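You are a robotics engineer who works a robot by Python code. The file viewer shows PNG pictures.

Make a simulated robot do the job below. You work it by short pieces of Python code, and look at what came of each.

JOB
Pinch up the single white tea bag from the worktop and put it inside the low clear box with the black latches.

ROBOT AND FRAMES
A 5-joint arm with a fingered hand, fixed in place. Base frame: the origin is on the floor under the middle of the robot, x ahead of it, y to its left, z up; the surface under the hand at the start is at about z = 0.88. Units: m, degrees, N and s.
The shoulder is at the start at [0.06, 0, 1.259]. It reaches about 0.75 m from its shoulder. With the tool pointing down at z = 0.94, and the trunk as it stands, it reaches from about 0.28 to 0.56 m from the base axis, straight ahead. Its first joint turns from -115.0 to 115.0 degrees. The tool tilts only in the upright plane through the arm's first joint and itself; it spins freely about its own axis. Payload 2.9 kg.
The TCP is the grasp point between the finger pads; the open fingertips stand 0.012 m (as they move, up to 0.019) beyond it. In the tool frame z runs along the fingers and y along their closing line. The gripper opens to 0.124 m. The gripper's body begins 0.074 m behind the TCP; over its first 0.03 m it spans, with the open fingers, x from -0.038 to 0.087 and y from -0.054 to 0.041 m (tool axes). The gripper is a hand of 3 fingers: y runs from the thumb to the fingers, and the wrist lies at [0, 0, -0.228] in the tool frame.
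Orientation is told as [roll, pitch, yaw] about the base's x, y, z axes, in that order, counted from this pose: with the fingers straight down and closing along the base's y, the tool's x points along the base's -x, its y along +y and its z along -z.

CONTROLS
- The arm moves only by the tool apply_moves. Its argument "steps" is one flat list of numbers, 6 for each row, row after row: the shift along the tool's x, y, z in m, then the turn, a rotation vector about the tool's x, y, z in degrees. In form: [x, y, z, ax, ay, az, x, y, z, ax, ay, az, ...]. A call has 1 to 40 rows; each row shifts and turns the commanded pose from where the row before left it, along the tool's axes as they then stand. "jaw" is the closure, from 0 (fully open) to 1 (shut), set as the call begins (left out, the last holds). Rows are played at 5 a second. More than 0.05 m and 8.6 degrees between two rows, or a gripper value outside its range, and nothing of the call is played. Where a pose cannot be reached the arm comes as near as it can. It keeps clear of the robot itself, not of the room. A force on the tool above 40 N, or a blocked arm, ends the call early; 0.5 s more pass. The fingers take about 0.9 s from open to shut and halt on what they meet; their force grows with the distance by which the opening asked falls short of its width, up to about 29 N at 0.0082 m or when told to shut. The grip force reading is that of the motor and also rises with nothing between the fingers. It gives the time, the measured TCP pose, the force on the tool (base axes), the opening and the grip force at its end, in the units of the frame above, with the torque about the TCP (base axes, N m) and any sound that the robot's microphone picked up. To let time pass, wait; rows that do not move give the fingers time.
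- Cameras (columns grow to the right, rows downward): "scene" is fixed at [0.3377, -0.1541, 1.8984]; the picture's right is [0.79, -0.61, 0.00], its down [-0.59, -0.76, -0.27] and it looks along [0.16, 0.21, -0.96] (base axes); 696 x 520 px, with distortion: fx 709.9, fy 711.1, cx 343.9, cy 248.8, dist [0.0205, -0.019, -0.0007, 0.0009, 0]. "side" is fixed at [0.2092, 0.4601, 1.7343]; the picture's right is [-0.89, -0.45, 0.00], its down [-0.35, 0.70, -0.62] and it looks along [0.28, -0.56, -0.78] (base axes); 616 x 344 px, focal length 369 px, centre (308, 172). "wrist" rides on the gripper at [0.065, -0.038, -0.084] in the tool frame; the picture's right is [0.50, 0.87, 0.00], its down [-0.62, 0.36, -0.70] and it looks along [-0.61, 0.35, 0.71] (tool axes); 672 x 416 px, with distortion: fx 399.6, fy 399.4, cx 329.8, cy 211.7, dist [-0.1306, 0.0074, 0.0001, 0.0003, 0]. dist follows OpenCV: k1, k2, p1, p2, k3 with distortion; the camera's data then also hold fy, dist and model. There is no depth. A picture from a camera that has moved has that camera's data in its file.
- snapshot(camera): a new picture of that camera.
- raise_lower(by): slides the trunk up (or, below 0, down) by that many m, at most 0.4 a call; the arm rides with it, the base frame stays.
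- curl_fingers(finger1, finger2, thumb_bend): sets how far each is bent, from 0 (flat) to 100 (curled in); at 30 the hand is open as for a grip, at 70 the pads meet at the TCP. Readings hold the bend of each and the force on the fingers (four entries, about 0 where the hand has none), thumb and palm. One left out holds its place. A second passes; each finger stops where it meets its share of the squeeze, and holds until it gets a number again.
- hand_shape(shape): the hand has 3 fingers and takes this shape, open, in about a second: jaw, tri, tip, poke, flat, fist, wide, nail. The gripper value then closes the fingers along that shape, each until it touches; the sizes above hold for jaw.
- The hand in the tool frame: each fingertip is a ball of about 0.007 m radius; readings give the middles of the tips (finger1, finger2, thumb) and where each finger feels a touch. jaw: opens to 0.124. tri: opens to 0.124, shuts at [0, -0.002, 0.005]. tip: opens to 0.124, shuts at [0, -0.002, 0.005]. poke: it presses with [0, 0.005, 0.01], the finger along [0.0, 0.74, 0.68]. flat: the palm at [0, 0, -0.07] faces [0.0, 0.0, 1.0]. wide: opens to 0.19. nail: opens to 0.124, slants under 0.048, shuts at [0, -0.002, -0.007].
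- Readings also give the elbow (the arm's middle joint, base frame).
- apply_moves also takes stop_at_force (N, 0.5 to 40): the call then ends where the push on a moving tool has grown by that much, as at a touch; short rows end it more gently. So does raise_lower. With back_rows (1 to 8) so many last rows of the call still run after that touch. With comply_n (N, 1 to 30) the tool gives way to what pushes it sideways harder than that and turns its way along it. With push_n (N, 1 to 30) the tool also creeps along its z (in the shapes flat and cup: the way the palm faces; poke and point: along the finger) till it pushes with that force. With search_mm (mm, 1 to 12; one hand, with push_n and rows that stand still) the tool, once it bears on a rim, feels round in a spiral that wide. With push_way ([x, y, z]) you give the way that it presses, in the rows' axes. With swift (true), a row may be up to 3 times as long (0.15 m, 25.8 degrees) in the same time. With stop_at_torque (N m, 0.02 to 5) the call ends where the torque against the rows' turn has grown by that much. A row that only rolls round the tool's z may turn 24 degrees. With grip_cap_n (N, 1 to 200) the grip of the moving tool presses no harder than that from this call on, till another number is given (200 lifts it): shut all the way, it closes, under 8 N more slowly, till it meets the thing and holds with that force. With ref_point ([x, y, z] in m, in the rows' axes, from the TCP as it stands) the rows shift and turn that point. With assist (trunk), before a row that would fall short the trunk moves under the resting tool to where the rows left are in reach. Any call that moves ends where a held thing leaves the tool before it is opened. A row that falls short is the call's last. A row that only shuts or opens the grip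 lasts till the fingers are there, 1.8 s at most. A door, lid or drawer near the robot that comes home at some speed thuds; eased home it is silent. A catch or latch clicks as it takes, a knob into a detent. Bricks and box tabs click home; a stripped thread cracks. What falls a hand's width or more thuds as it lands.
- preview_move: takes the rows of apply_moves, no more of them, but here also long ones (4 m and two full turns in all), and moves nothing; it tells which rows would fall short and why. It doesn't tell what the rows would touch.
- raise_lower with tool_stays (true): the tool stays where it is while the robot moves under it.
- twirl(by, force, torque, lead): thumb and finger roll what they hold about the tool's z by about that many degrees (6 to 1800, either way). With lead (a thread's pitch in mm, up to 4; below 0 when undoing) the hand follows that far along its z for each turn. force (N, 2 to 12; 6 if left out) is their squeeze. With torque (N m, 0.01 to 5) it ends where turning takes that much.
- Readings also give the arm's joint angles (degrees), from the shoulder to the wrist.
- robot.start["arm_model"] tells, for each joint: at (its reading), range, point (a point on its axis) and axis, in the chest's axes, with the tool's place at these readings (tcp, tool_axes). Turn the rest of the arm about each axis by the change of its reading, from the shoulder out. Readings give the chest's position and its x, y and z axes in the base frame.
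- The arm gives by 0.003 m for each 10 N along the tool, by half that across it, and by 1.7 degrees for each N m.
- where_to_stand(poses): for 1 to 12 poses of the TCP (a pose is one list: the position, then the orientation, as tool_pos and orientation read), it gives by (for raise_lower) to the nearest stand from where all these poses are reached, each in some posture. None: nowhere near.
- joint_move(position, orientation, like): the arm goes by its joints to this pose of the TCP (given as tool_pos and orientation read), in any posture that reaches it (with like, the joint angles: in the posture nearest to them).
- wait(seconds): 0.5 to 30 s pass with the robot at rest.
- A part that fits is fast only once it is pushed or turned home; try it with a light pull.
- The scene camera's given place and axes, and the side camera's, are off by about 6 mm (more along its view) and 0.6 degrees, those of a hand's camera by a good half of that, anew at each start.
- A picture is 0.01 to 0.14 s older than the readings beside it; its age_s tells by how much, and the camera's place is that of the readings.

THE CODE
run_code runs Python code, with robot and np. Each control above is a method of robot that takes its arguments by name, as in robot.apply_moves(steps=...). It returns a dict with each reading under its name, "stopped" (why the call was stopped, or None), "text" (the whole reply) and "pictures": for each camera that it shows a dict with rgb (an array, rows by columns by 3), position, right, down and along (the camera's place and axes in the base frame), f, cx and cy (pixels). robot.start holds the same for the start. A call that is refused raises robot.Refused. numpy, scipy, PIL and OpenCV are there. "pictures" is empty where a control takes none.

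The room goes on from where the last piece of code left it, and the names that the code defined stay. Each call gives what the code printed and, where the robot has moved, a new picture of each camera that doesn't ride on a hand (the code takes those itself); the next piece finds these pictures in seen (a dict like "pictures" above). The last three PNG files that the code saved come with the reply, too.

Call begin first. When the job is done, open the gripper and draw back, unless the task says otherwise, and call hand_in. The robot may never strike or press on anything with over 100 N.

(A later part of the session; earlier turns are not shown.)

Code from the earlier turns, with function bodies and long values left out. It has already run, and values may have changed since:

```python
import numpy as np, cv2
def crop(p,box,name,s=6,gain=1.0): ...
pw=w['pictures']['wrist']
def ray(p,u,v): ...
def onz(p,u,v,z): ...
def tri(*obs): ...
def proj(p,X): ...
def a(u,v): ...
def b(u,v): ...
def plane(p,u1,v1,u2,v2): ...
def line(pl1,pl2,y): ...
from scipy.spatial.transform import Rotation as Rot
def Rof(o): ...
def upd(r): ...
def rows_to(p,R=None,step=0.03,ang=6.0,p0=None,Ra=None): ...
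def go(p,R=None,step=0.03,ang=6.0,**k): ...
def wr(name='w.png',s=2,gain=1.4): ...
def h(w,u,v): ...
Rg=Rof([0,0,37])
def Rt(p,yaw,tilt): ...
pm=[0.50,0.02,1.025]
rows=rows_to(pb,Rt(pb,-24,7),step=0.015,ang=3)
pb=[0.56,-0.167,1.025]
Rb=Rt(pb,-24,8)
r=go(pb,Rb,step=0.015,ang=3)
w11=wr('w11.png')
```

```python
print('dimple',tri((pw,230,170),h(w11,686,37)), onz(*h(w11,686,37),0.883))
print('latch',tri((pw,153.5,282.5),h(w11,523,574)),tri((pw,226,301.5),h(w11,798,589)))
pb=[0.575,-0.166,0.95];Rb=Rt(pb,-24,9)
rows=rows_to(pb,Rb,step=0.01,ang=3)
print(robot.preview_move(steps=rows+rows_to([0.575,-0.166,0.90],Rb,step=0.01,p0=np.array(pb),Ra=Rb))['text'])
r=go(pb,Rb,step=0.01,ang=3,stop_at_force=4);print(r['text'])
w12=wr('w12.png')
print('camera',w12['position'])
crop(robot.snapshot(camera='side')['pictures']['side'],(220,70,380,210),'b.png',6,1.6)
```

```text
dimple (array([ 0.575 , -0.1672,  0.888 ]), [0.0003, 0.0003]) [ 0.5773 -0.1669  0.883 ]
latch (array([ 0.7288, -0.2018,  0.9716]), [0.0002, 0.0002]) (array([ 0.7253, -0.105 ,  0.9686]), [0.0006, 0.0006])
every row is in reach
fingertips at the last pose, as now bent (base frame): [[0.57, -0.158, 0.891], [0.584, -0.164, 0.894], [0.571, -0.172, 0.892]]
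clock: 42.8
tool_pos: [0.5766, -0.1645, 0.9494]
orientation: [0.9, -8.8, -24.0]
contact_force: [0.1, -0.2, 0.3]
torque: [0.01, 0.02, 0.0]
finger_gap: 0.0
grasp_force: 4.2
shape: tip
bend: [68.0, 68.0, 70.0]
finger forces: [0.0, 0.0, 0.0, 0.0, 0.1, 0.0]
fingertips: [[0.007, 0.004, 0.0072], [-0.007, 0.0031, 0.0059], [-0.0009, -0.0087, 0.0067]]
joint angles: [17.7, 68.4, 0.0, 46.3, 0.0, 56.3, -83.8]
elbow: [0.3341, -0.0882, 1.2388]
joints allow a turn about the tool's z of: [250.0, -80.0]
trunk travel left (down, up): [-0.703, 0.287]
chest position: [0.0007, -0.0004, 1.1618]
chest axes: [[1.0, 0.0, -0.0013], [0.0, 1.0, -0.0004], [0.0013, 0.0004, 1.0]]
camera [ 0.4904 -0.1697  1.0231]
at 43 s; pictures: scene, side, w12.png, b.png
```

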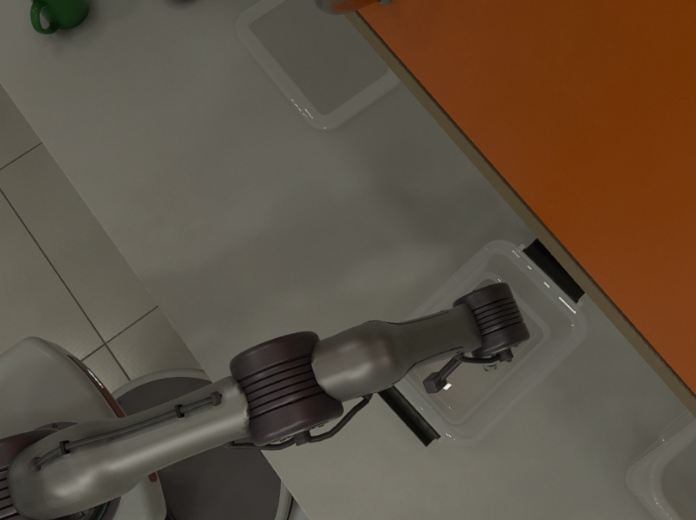

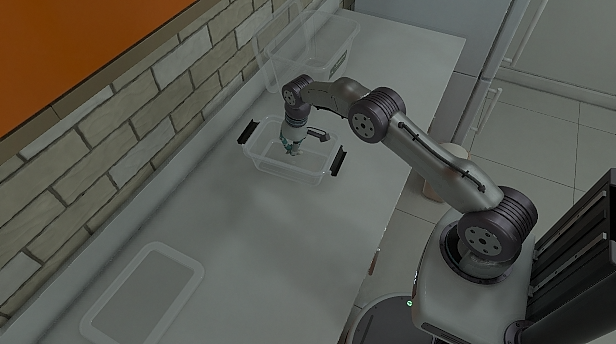

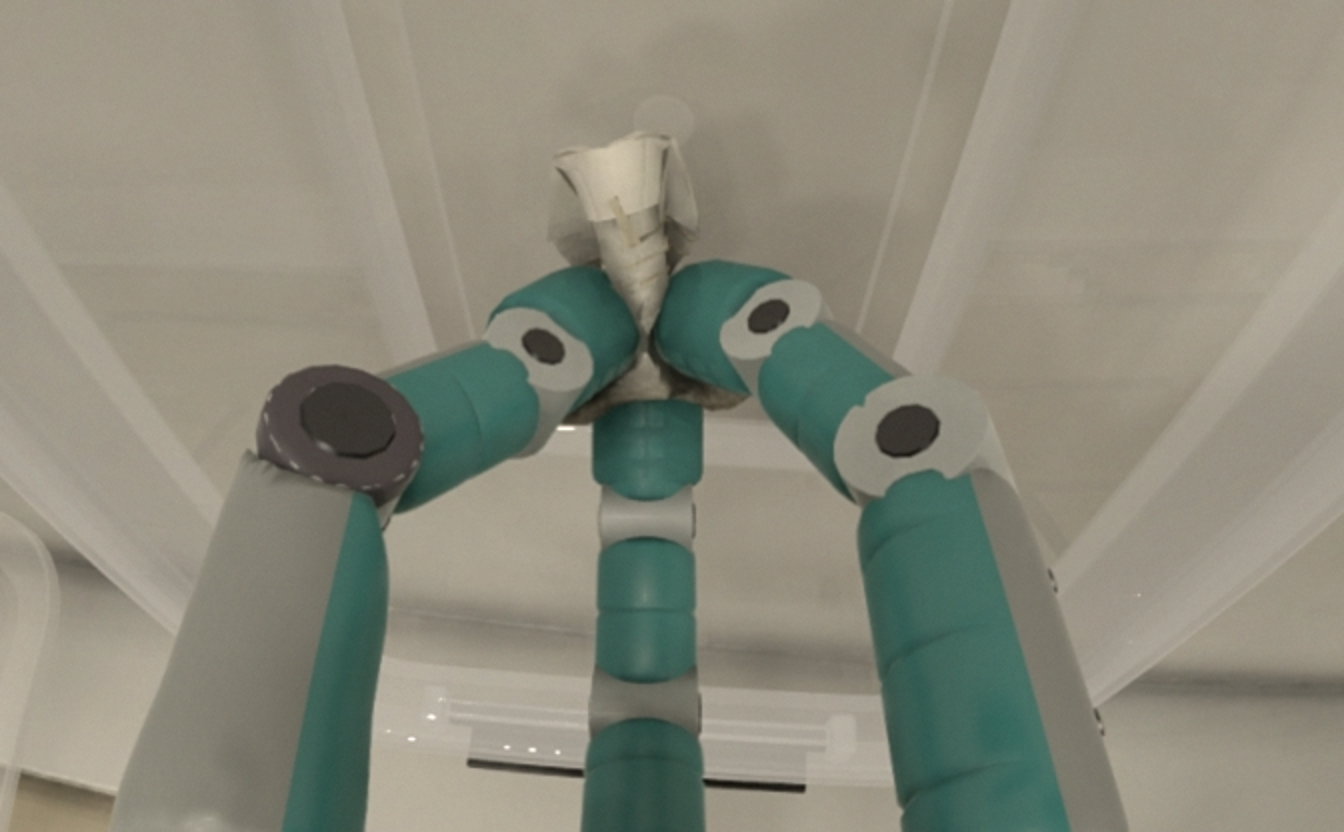

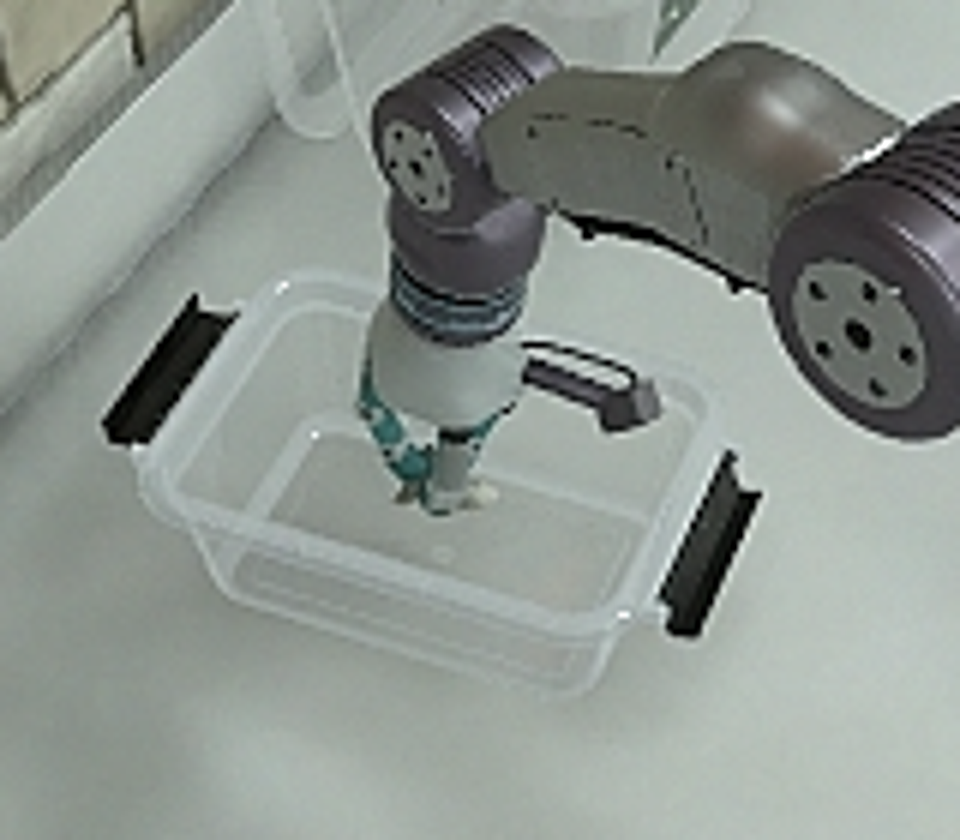

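```python
r=go([0.582,-0.166,0.906],Rb,step=0.005,stop_at_force=3);print(r['text'])
if r['stopped'] is None:
    for j in (0.8,0.6,0.4):
        r=upd(robot.apply_moves(steps=[0]*18,jaw=j));print(j,r['finger_gap'],r['contact_force'],r['finger forces'],r['stopped'])
w13=wr('w13.png')
crop(robot.snapshot(camera='side')['pictures']['side'],(220,70,380,210),'b.png',6,1.6)
```

```text
clock: 45.5
tool_pos: [0.5805, -0.1658, 0.9047]
orientation: [0.9, -8.8, -24.0]
contact_force: [0.5, -0.2, 0.0]
torque: [0.0, -0.01, 0.0]
finger_gap: 0.0
grasp_force: 4.1
shape: tip
bend: [68.0, 68.0, 70.0]
finger forces: [0.0, 0.0, 0.0, 0.0, 0.1, 0.0]
fingertips: [[0.007, 0.004, 0.0072], [-0.0084, 0.0042, 0.0055], [-0.0007, -0.0076, 0.0056]]
joint angles: [17.7, 75.2, 0.0, 42.0, 0.0, 53.7, -83.8]
elbow: [0.3381, -0.089, 1.2038]
joints allow a turn about the tool's z of: [250.0, -80.0]
trunk travel left (down, up): [-0.703, 0.287]
chest position: [0.0007, -0.0005, 1.1618]
chest axes: [[1.0, 0.0, -0.0013], [0.0, 1.0, -0.0004], [0.0013, 0.0004, 1.0]]
0.8 0.0265 [-0.4, 0.1, -0.4] [0.1, 0.1, 0.0, 0.0, 0.1, 0.0] None
0.6 0.0499 [-0.3, -0.2, 0.5] [0.1, 0.1, 0.0, 0.0, 0.1, 0.0] None
0.4 0.0725 [0.2, 0.3, 0.3] [0.0, 0.0, 0.0, 0.0, 0.0, 0.0] None
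at 49 s; pictures: scene, side, w13.png, b.png
```

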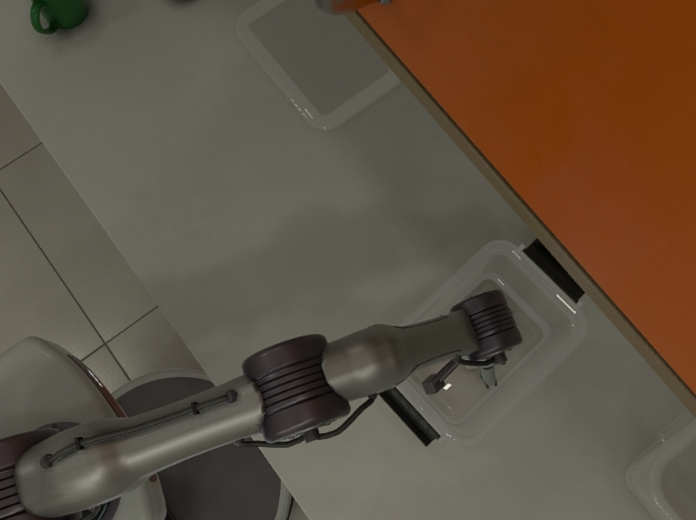

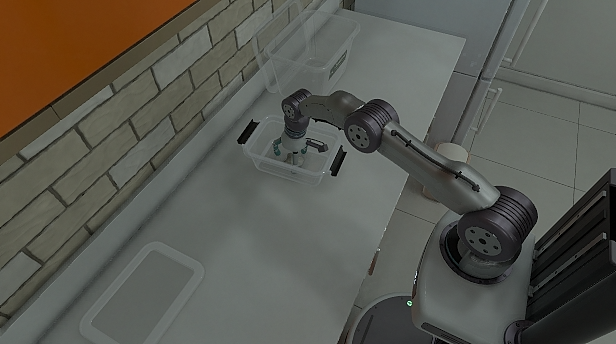

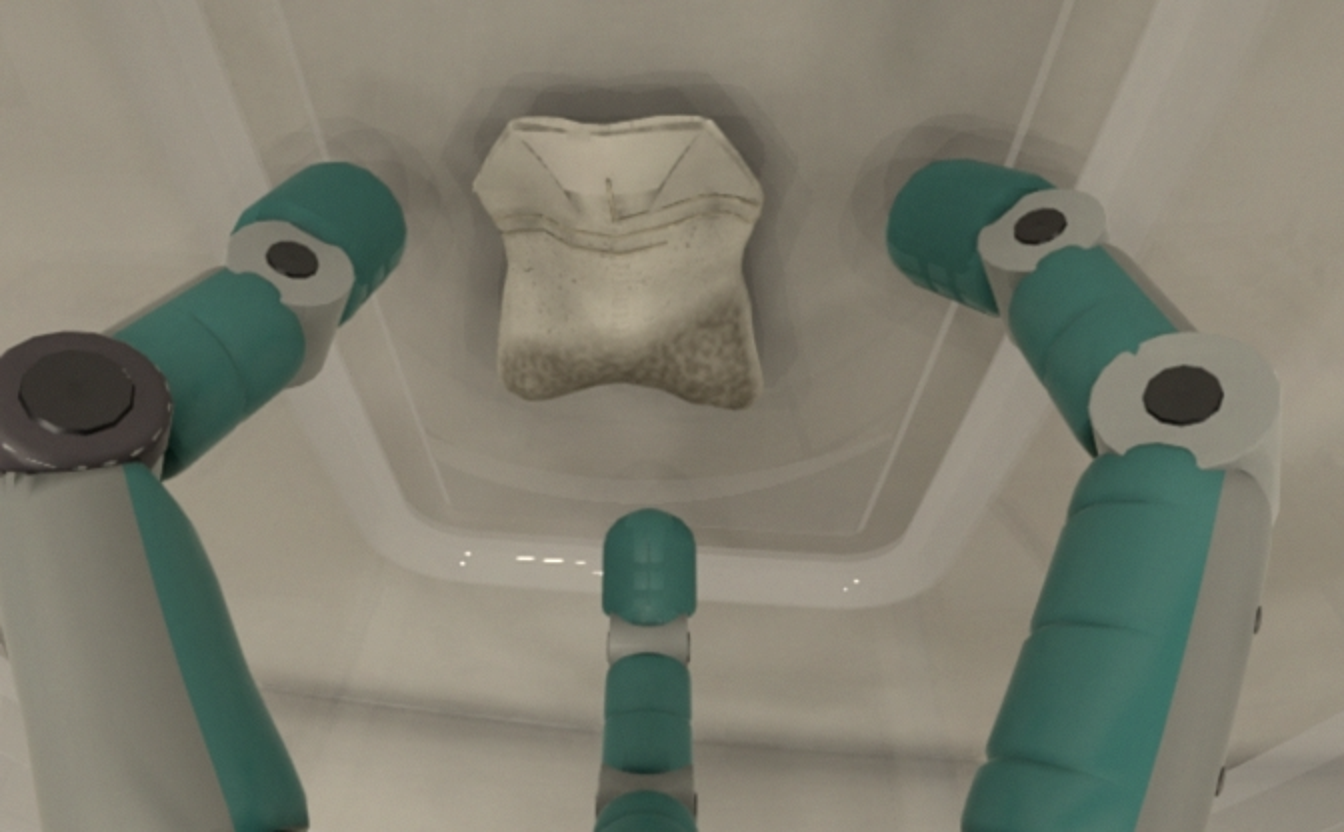

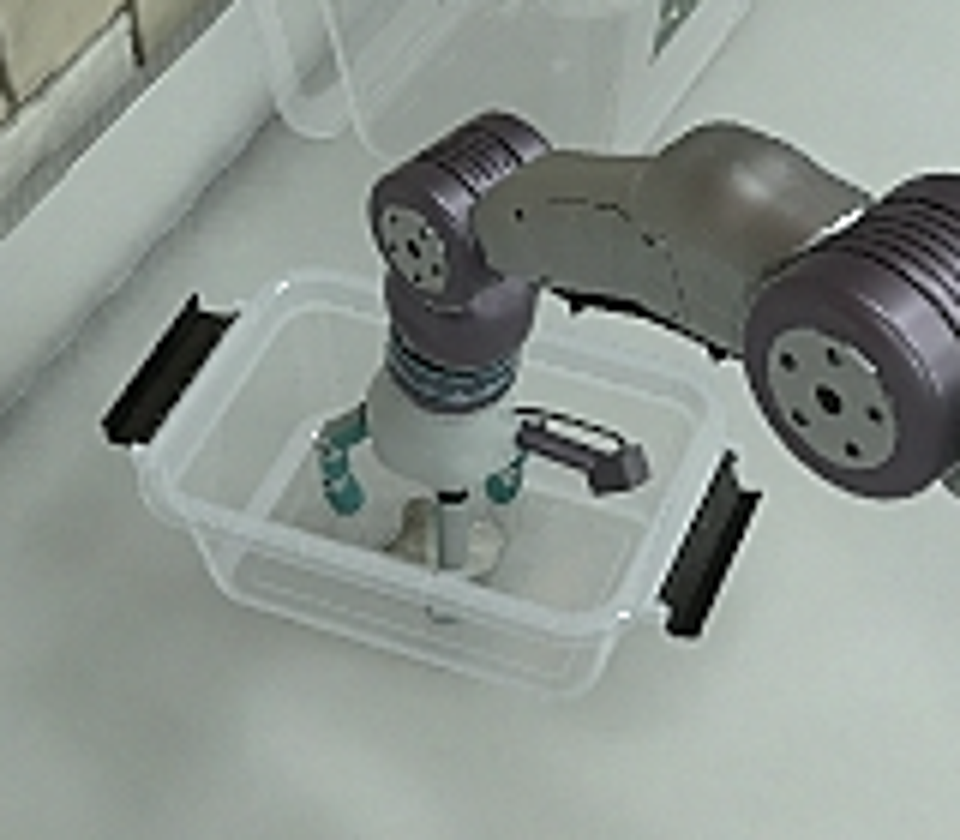

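```python
r=go([0.565,-0.163,1.04],Rb,step=0.01,stop_at_force=5);print(r['tool_pos'],r['stopped'])
if r['stopped'] is None:
    r=go([0.36,-0.17,1.10],Rof([0,0,-10]),step=0.02,ang=3,jaw=0.0,grip_cap_n=200)
    r=upd(robot.wait(seconds=2));print(r['text'])
w14=wr('w14.png')
s2=robot.snapshot(camera='scene')['pictures']['scene']
crop(s2,(360,220,610,470),'a.png',4,1.7)
crop(robot.snapshot(camera='side')['pictures']['side'],(220,90,370,210),'b.png',6,1.7)
```

```text
[0.5628, -0.1649, 1.0393] None
clock: 60.1
tool_pos: [0.3591, -0.1695, 1.1001]
orientation: [0.0, -0.2, -10.1]
contact_force: [-0.6, -0.4, -0.3]
mean force: [0.21, 0.02, -0.02]
torque: [-0.01, 0.0, -0.02]
finger_gap: 0.1228
grasp_force: 0.0
shape: tip
bend: [30.0, 30.0, 31.0]
finger forces: [0.0, 0.0, 0.1, 0.0, 0.0, 0.0]
fingertips: [[0.06, 0.0349, 0.0047], [-0.0596, 0.0336, 0.005], [-0.0004, -0.0678, 0.005]]
joint angles: [29.5, 20.8, 0.0, 102.6, 0.0, 56.2, -109.4]
elbow: [0.1775, -0.0631, 1.4238]
trunk travel left (down, up): [-0.703, 0.287]
chest position: [-0.0001, 0.0012, 1.1628]
chest axes: [[1.0, 0.0, -0.0003], [0.0, 1.0, -0.0005], [0.0003, 0.0005, 1.0]]
at 60 s; pictures: scene, side, w14.png, a.png, b.png
```

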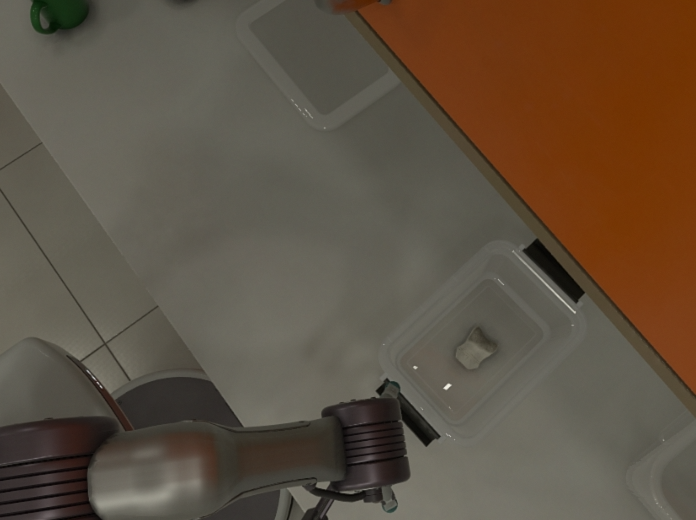

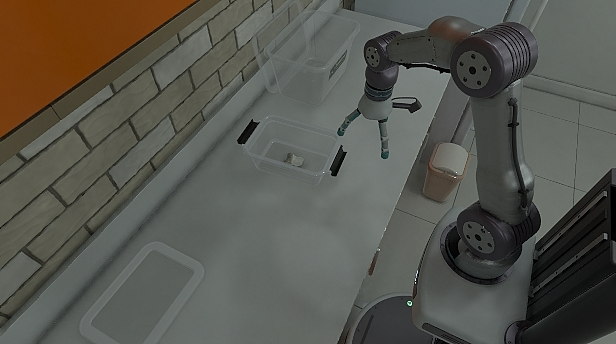

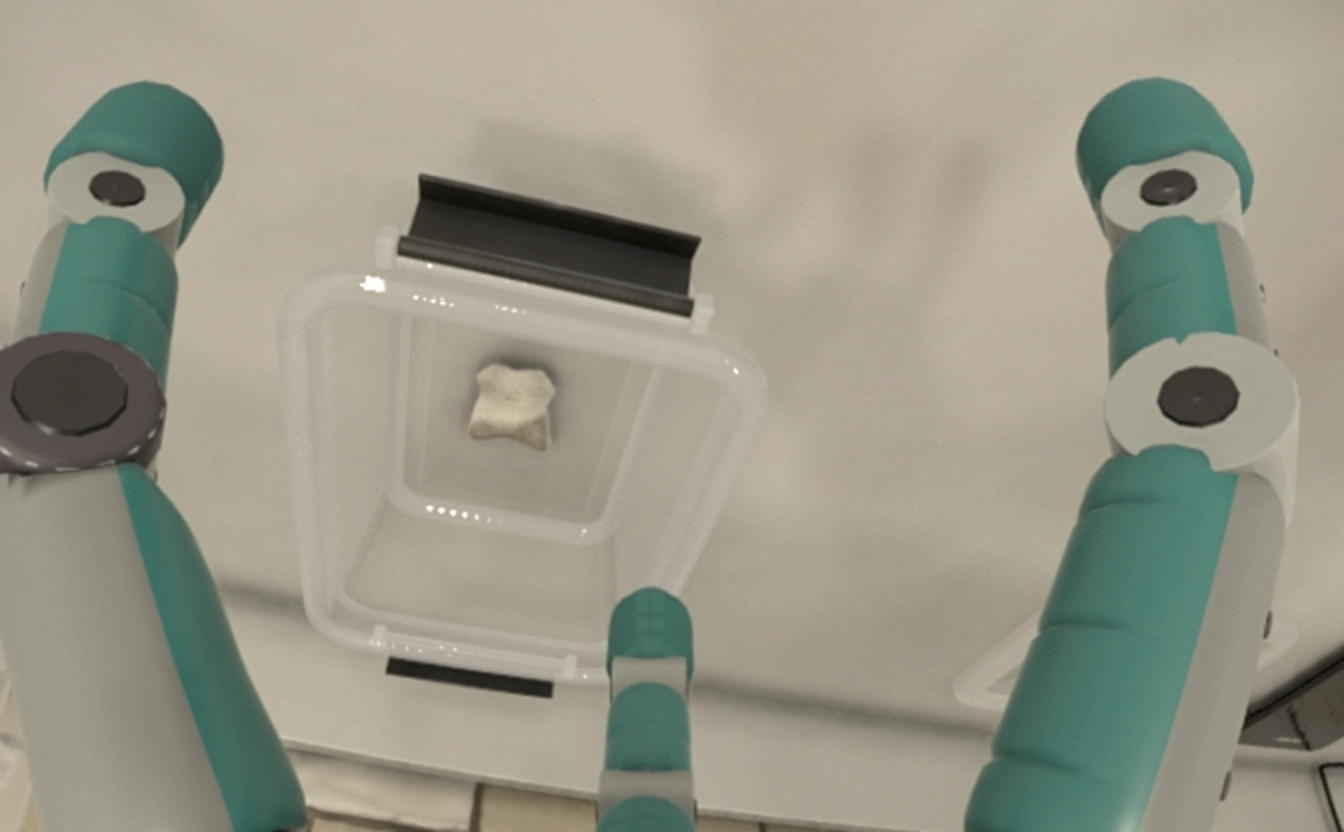

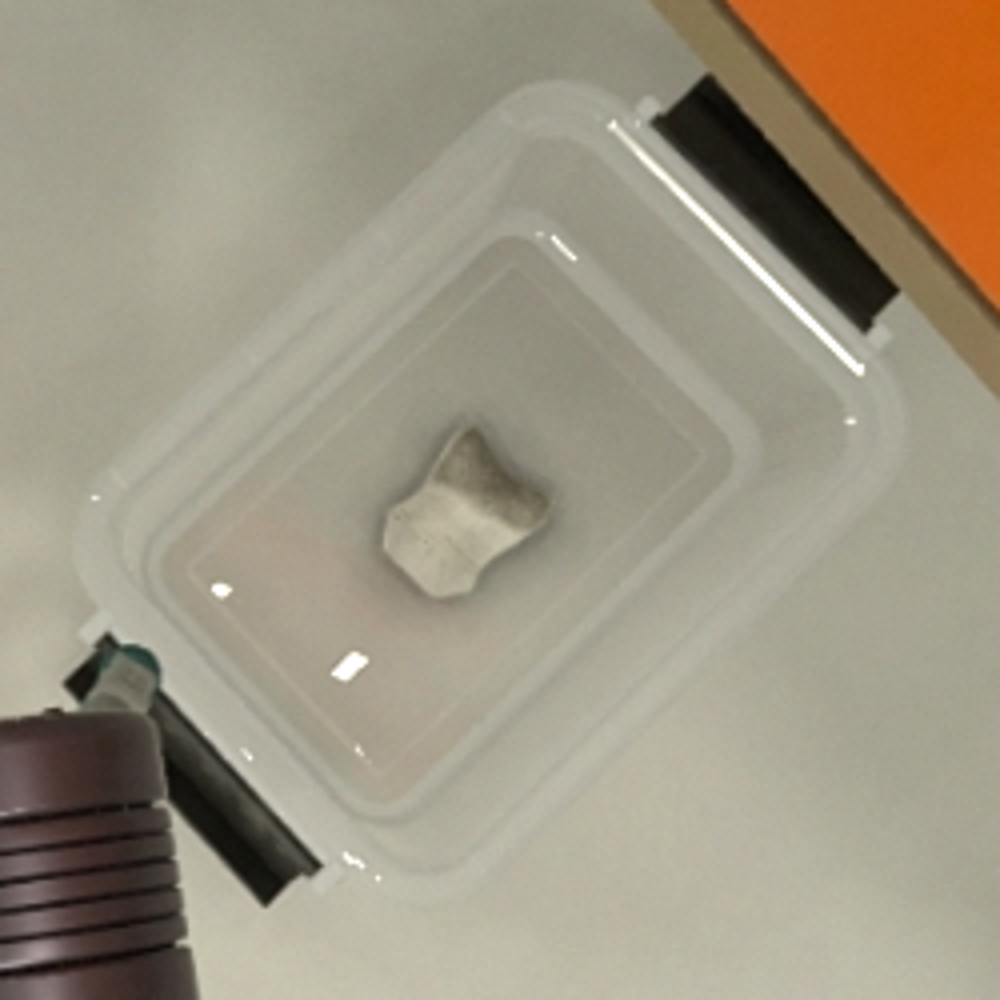

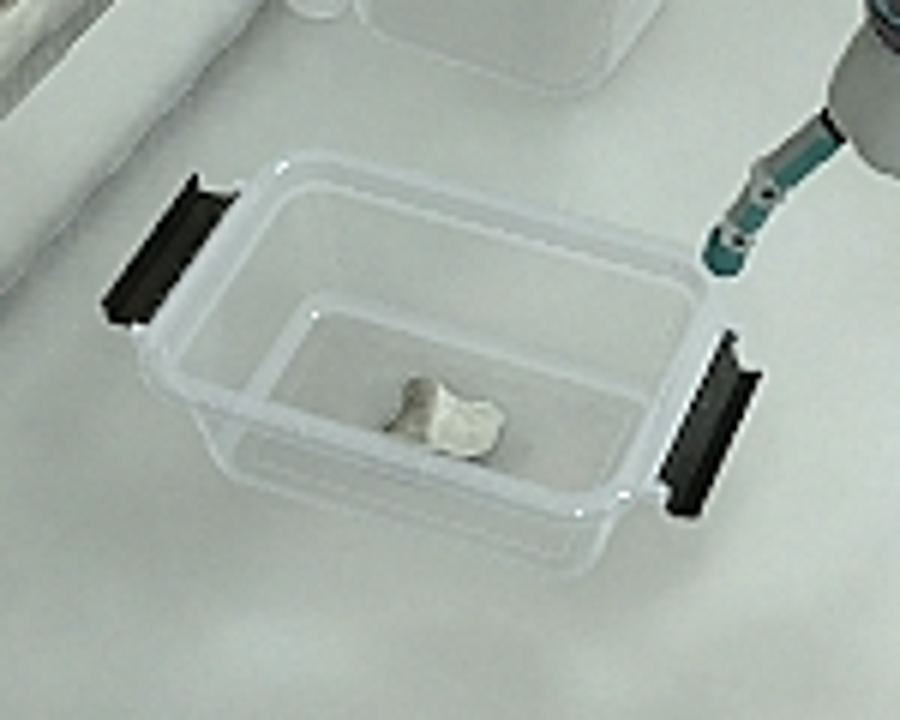

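Request:
hand_in()

```text
Handed in.
```

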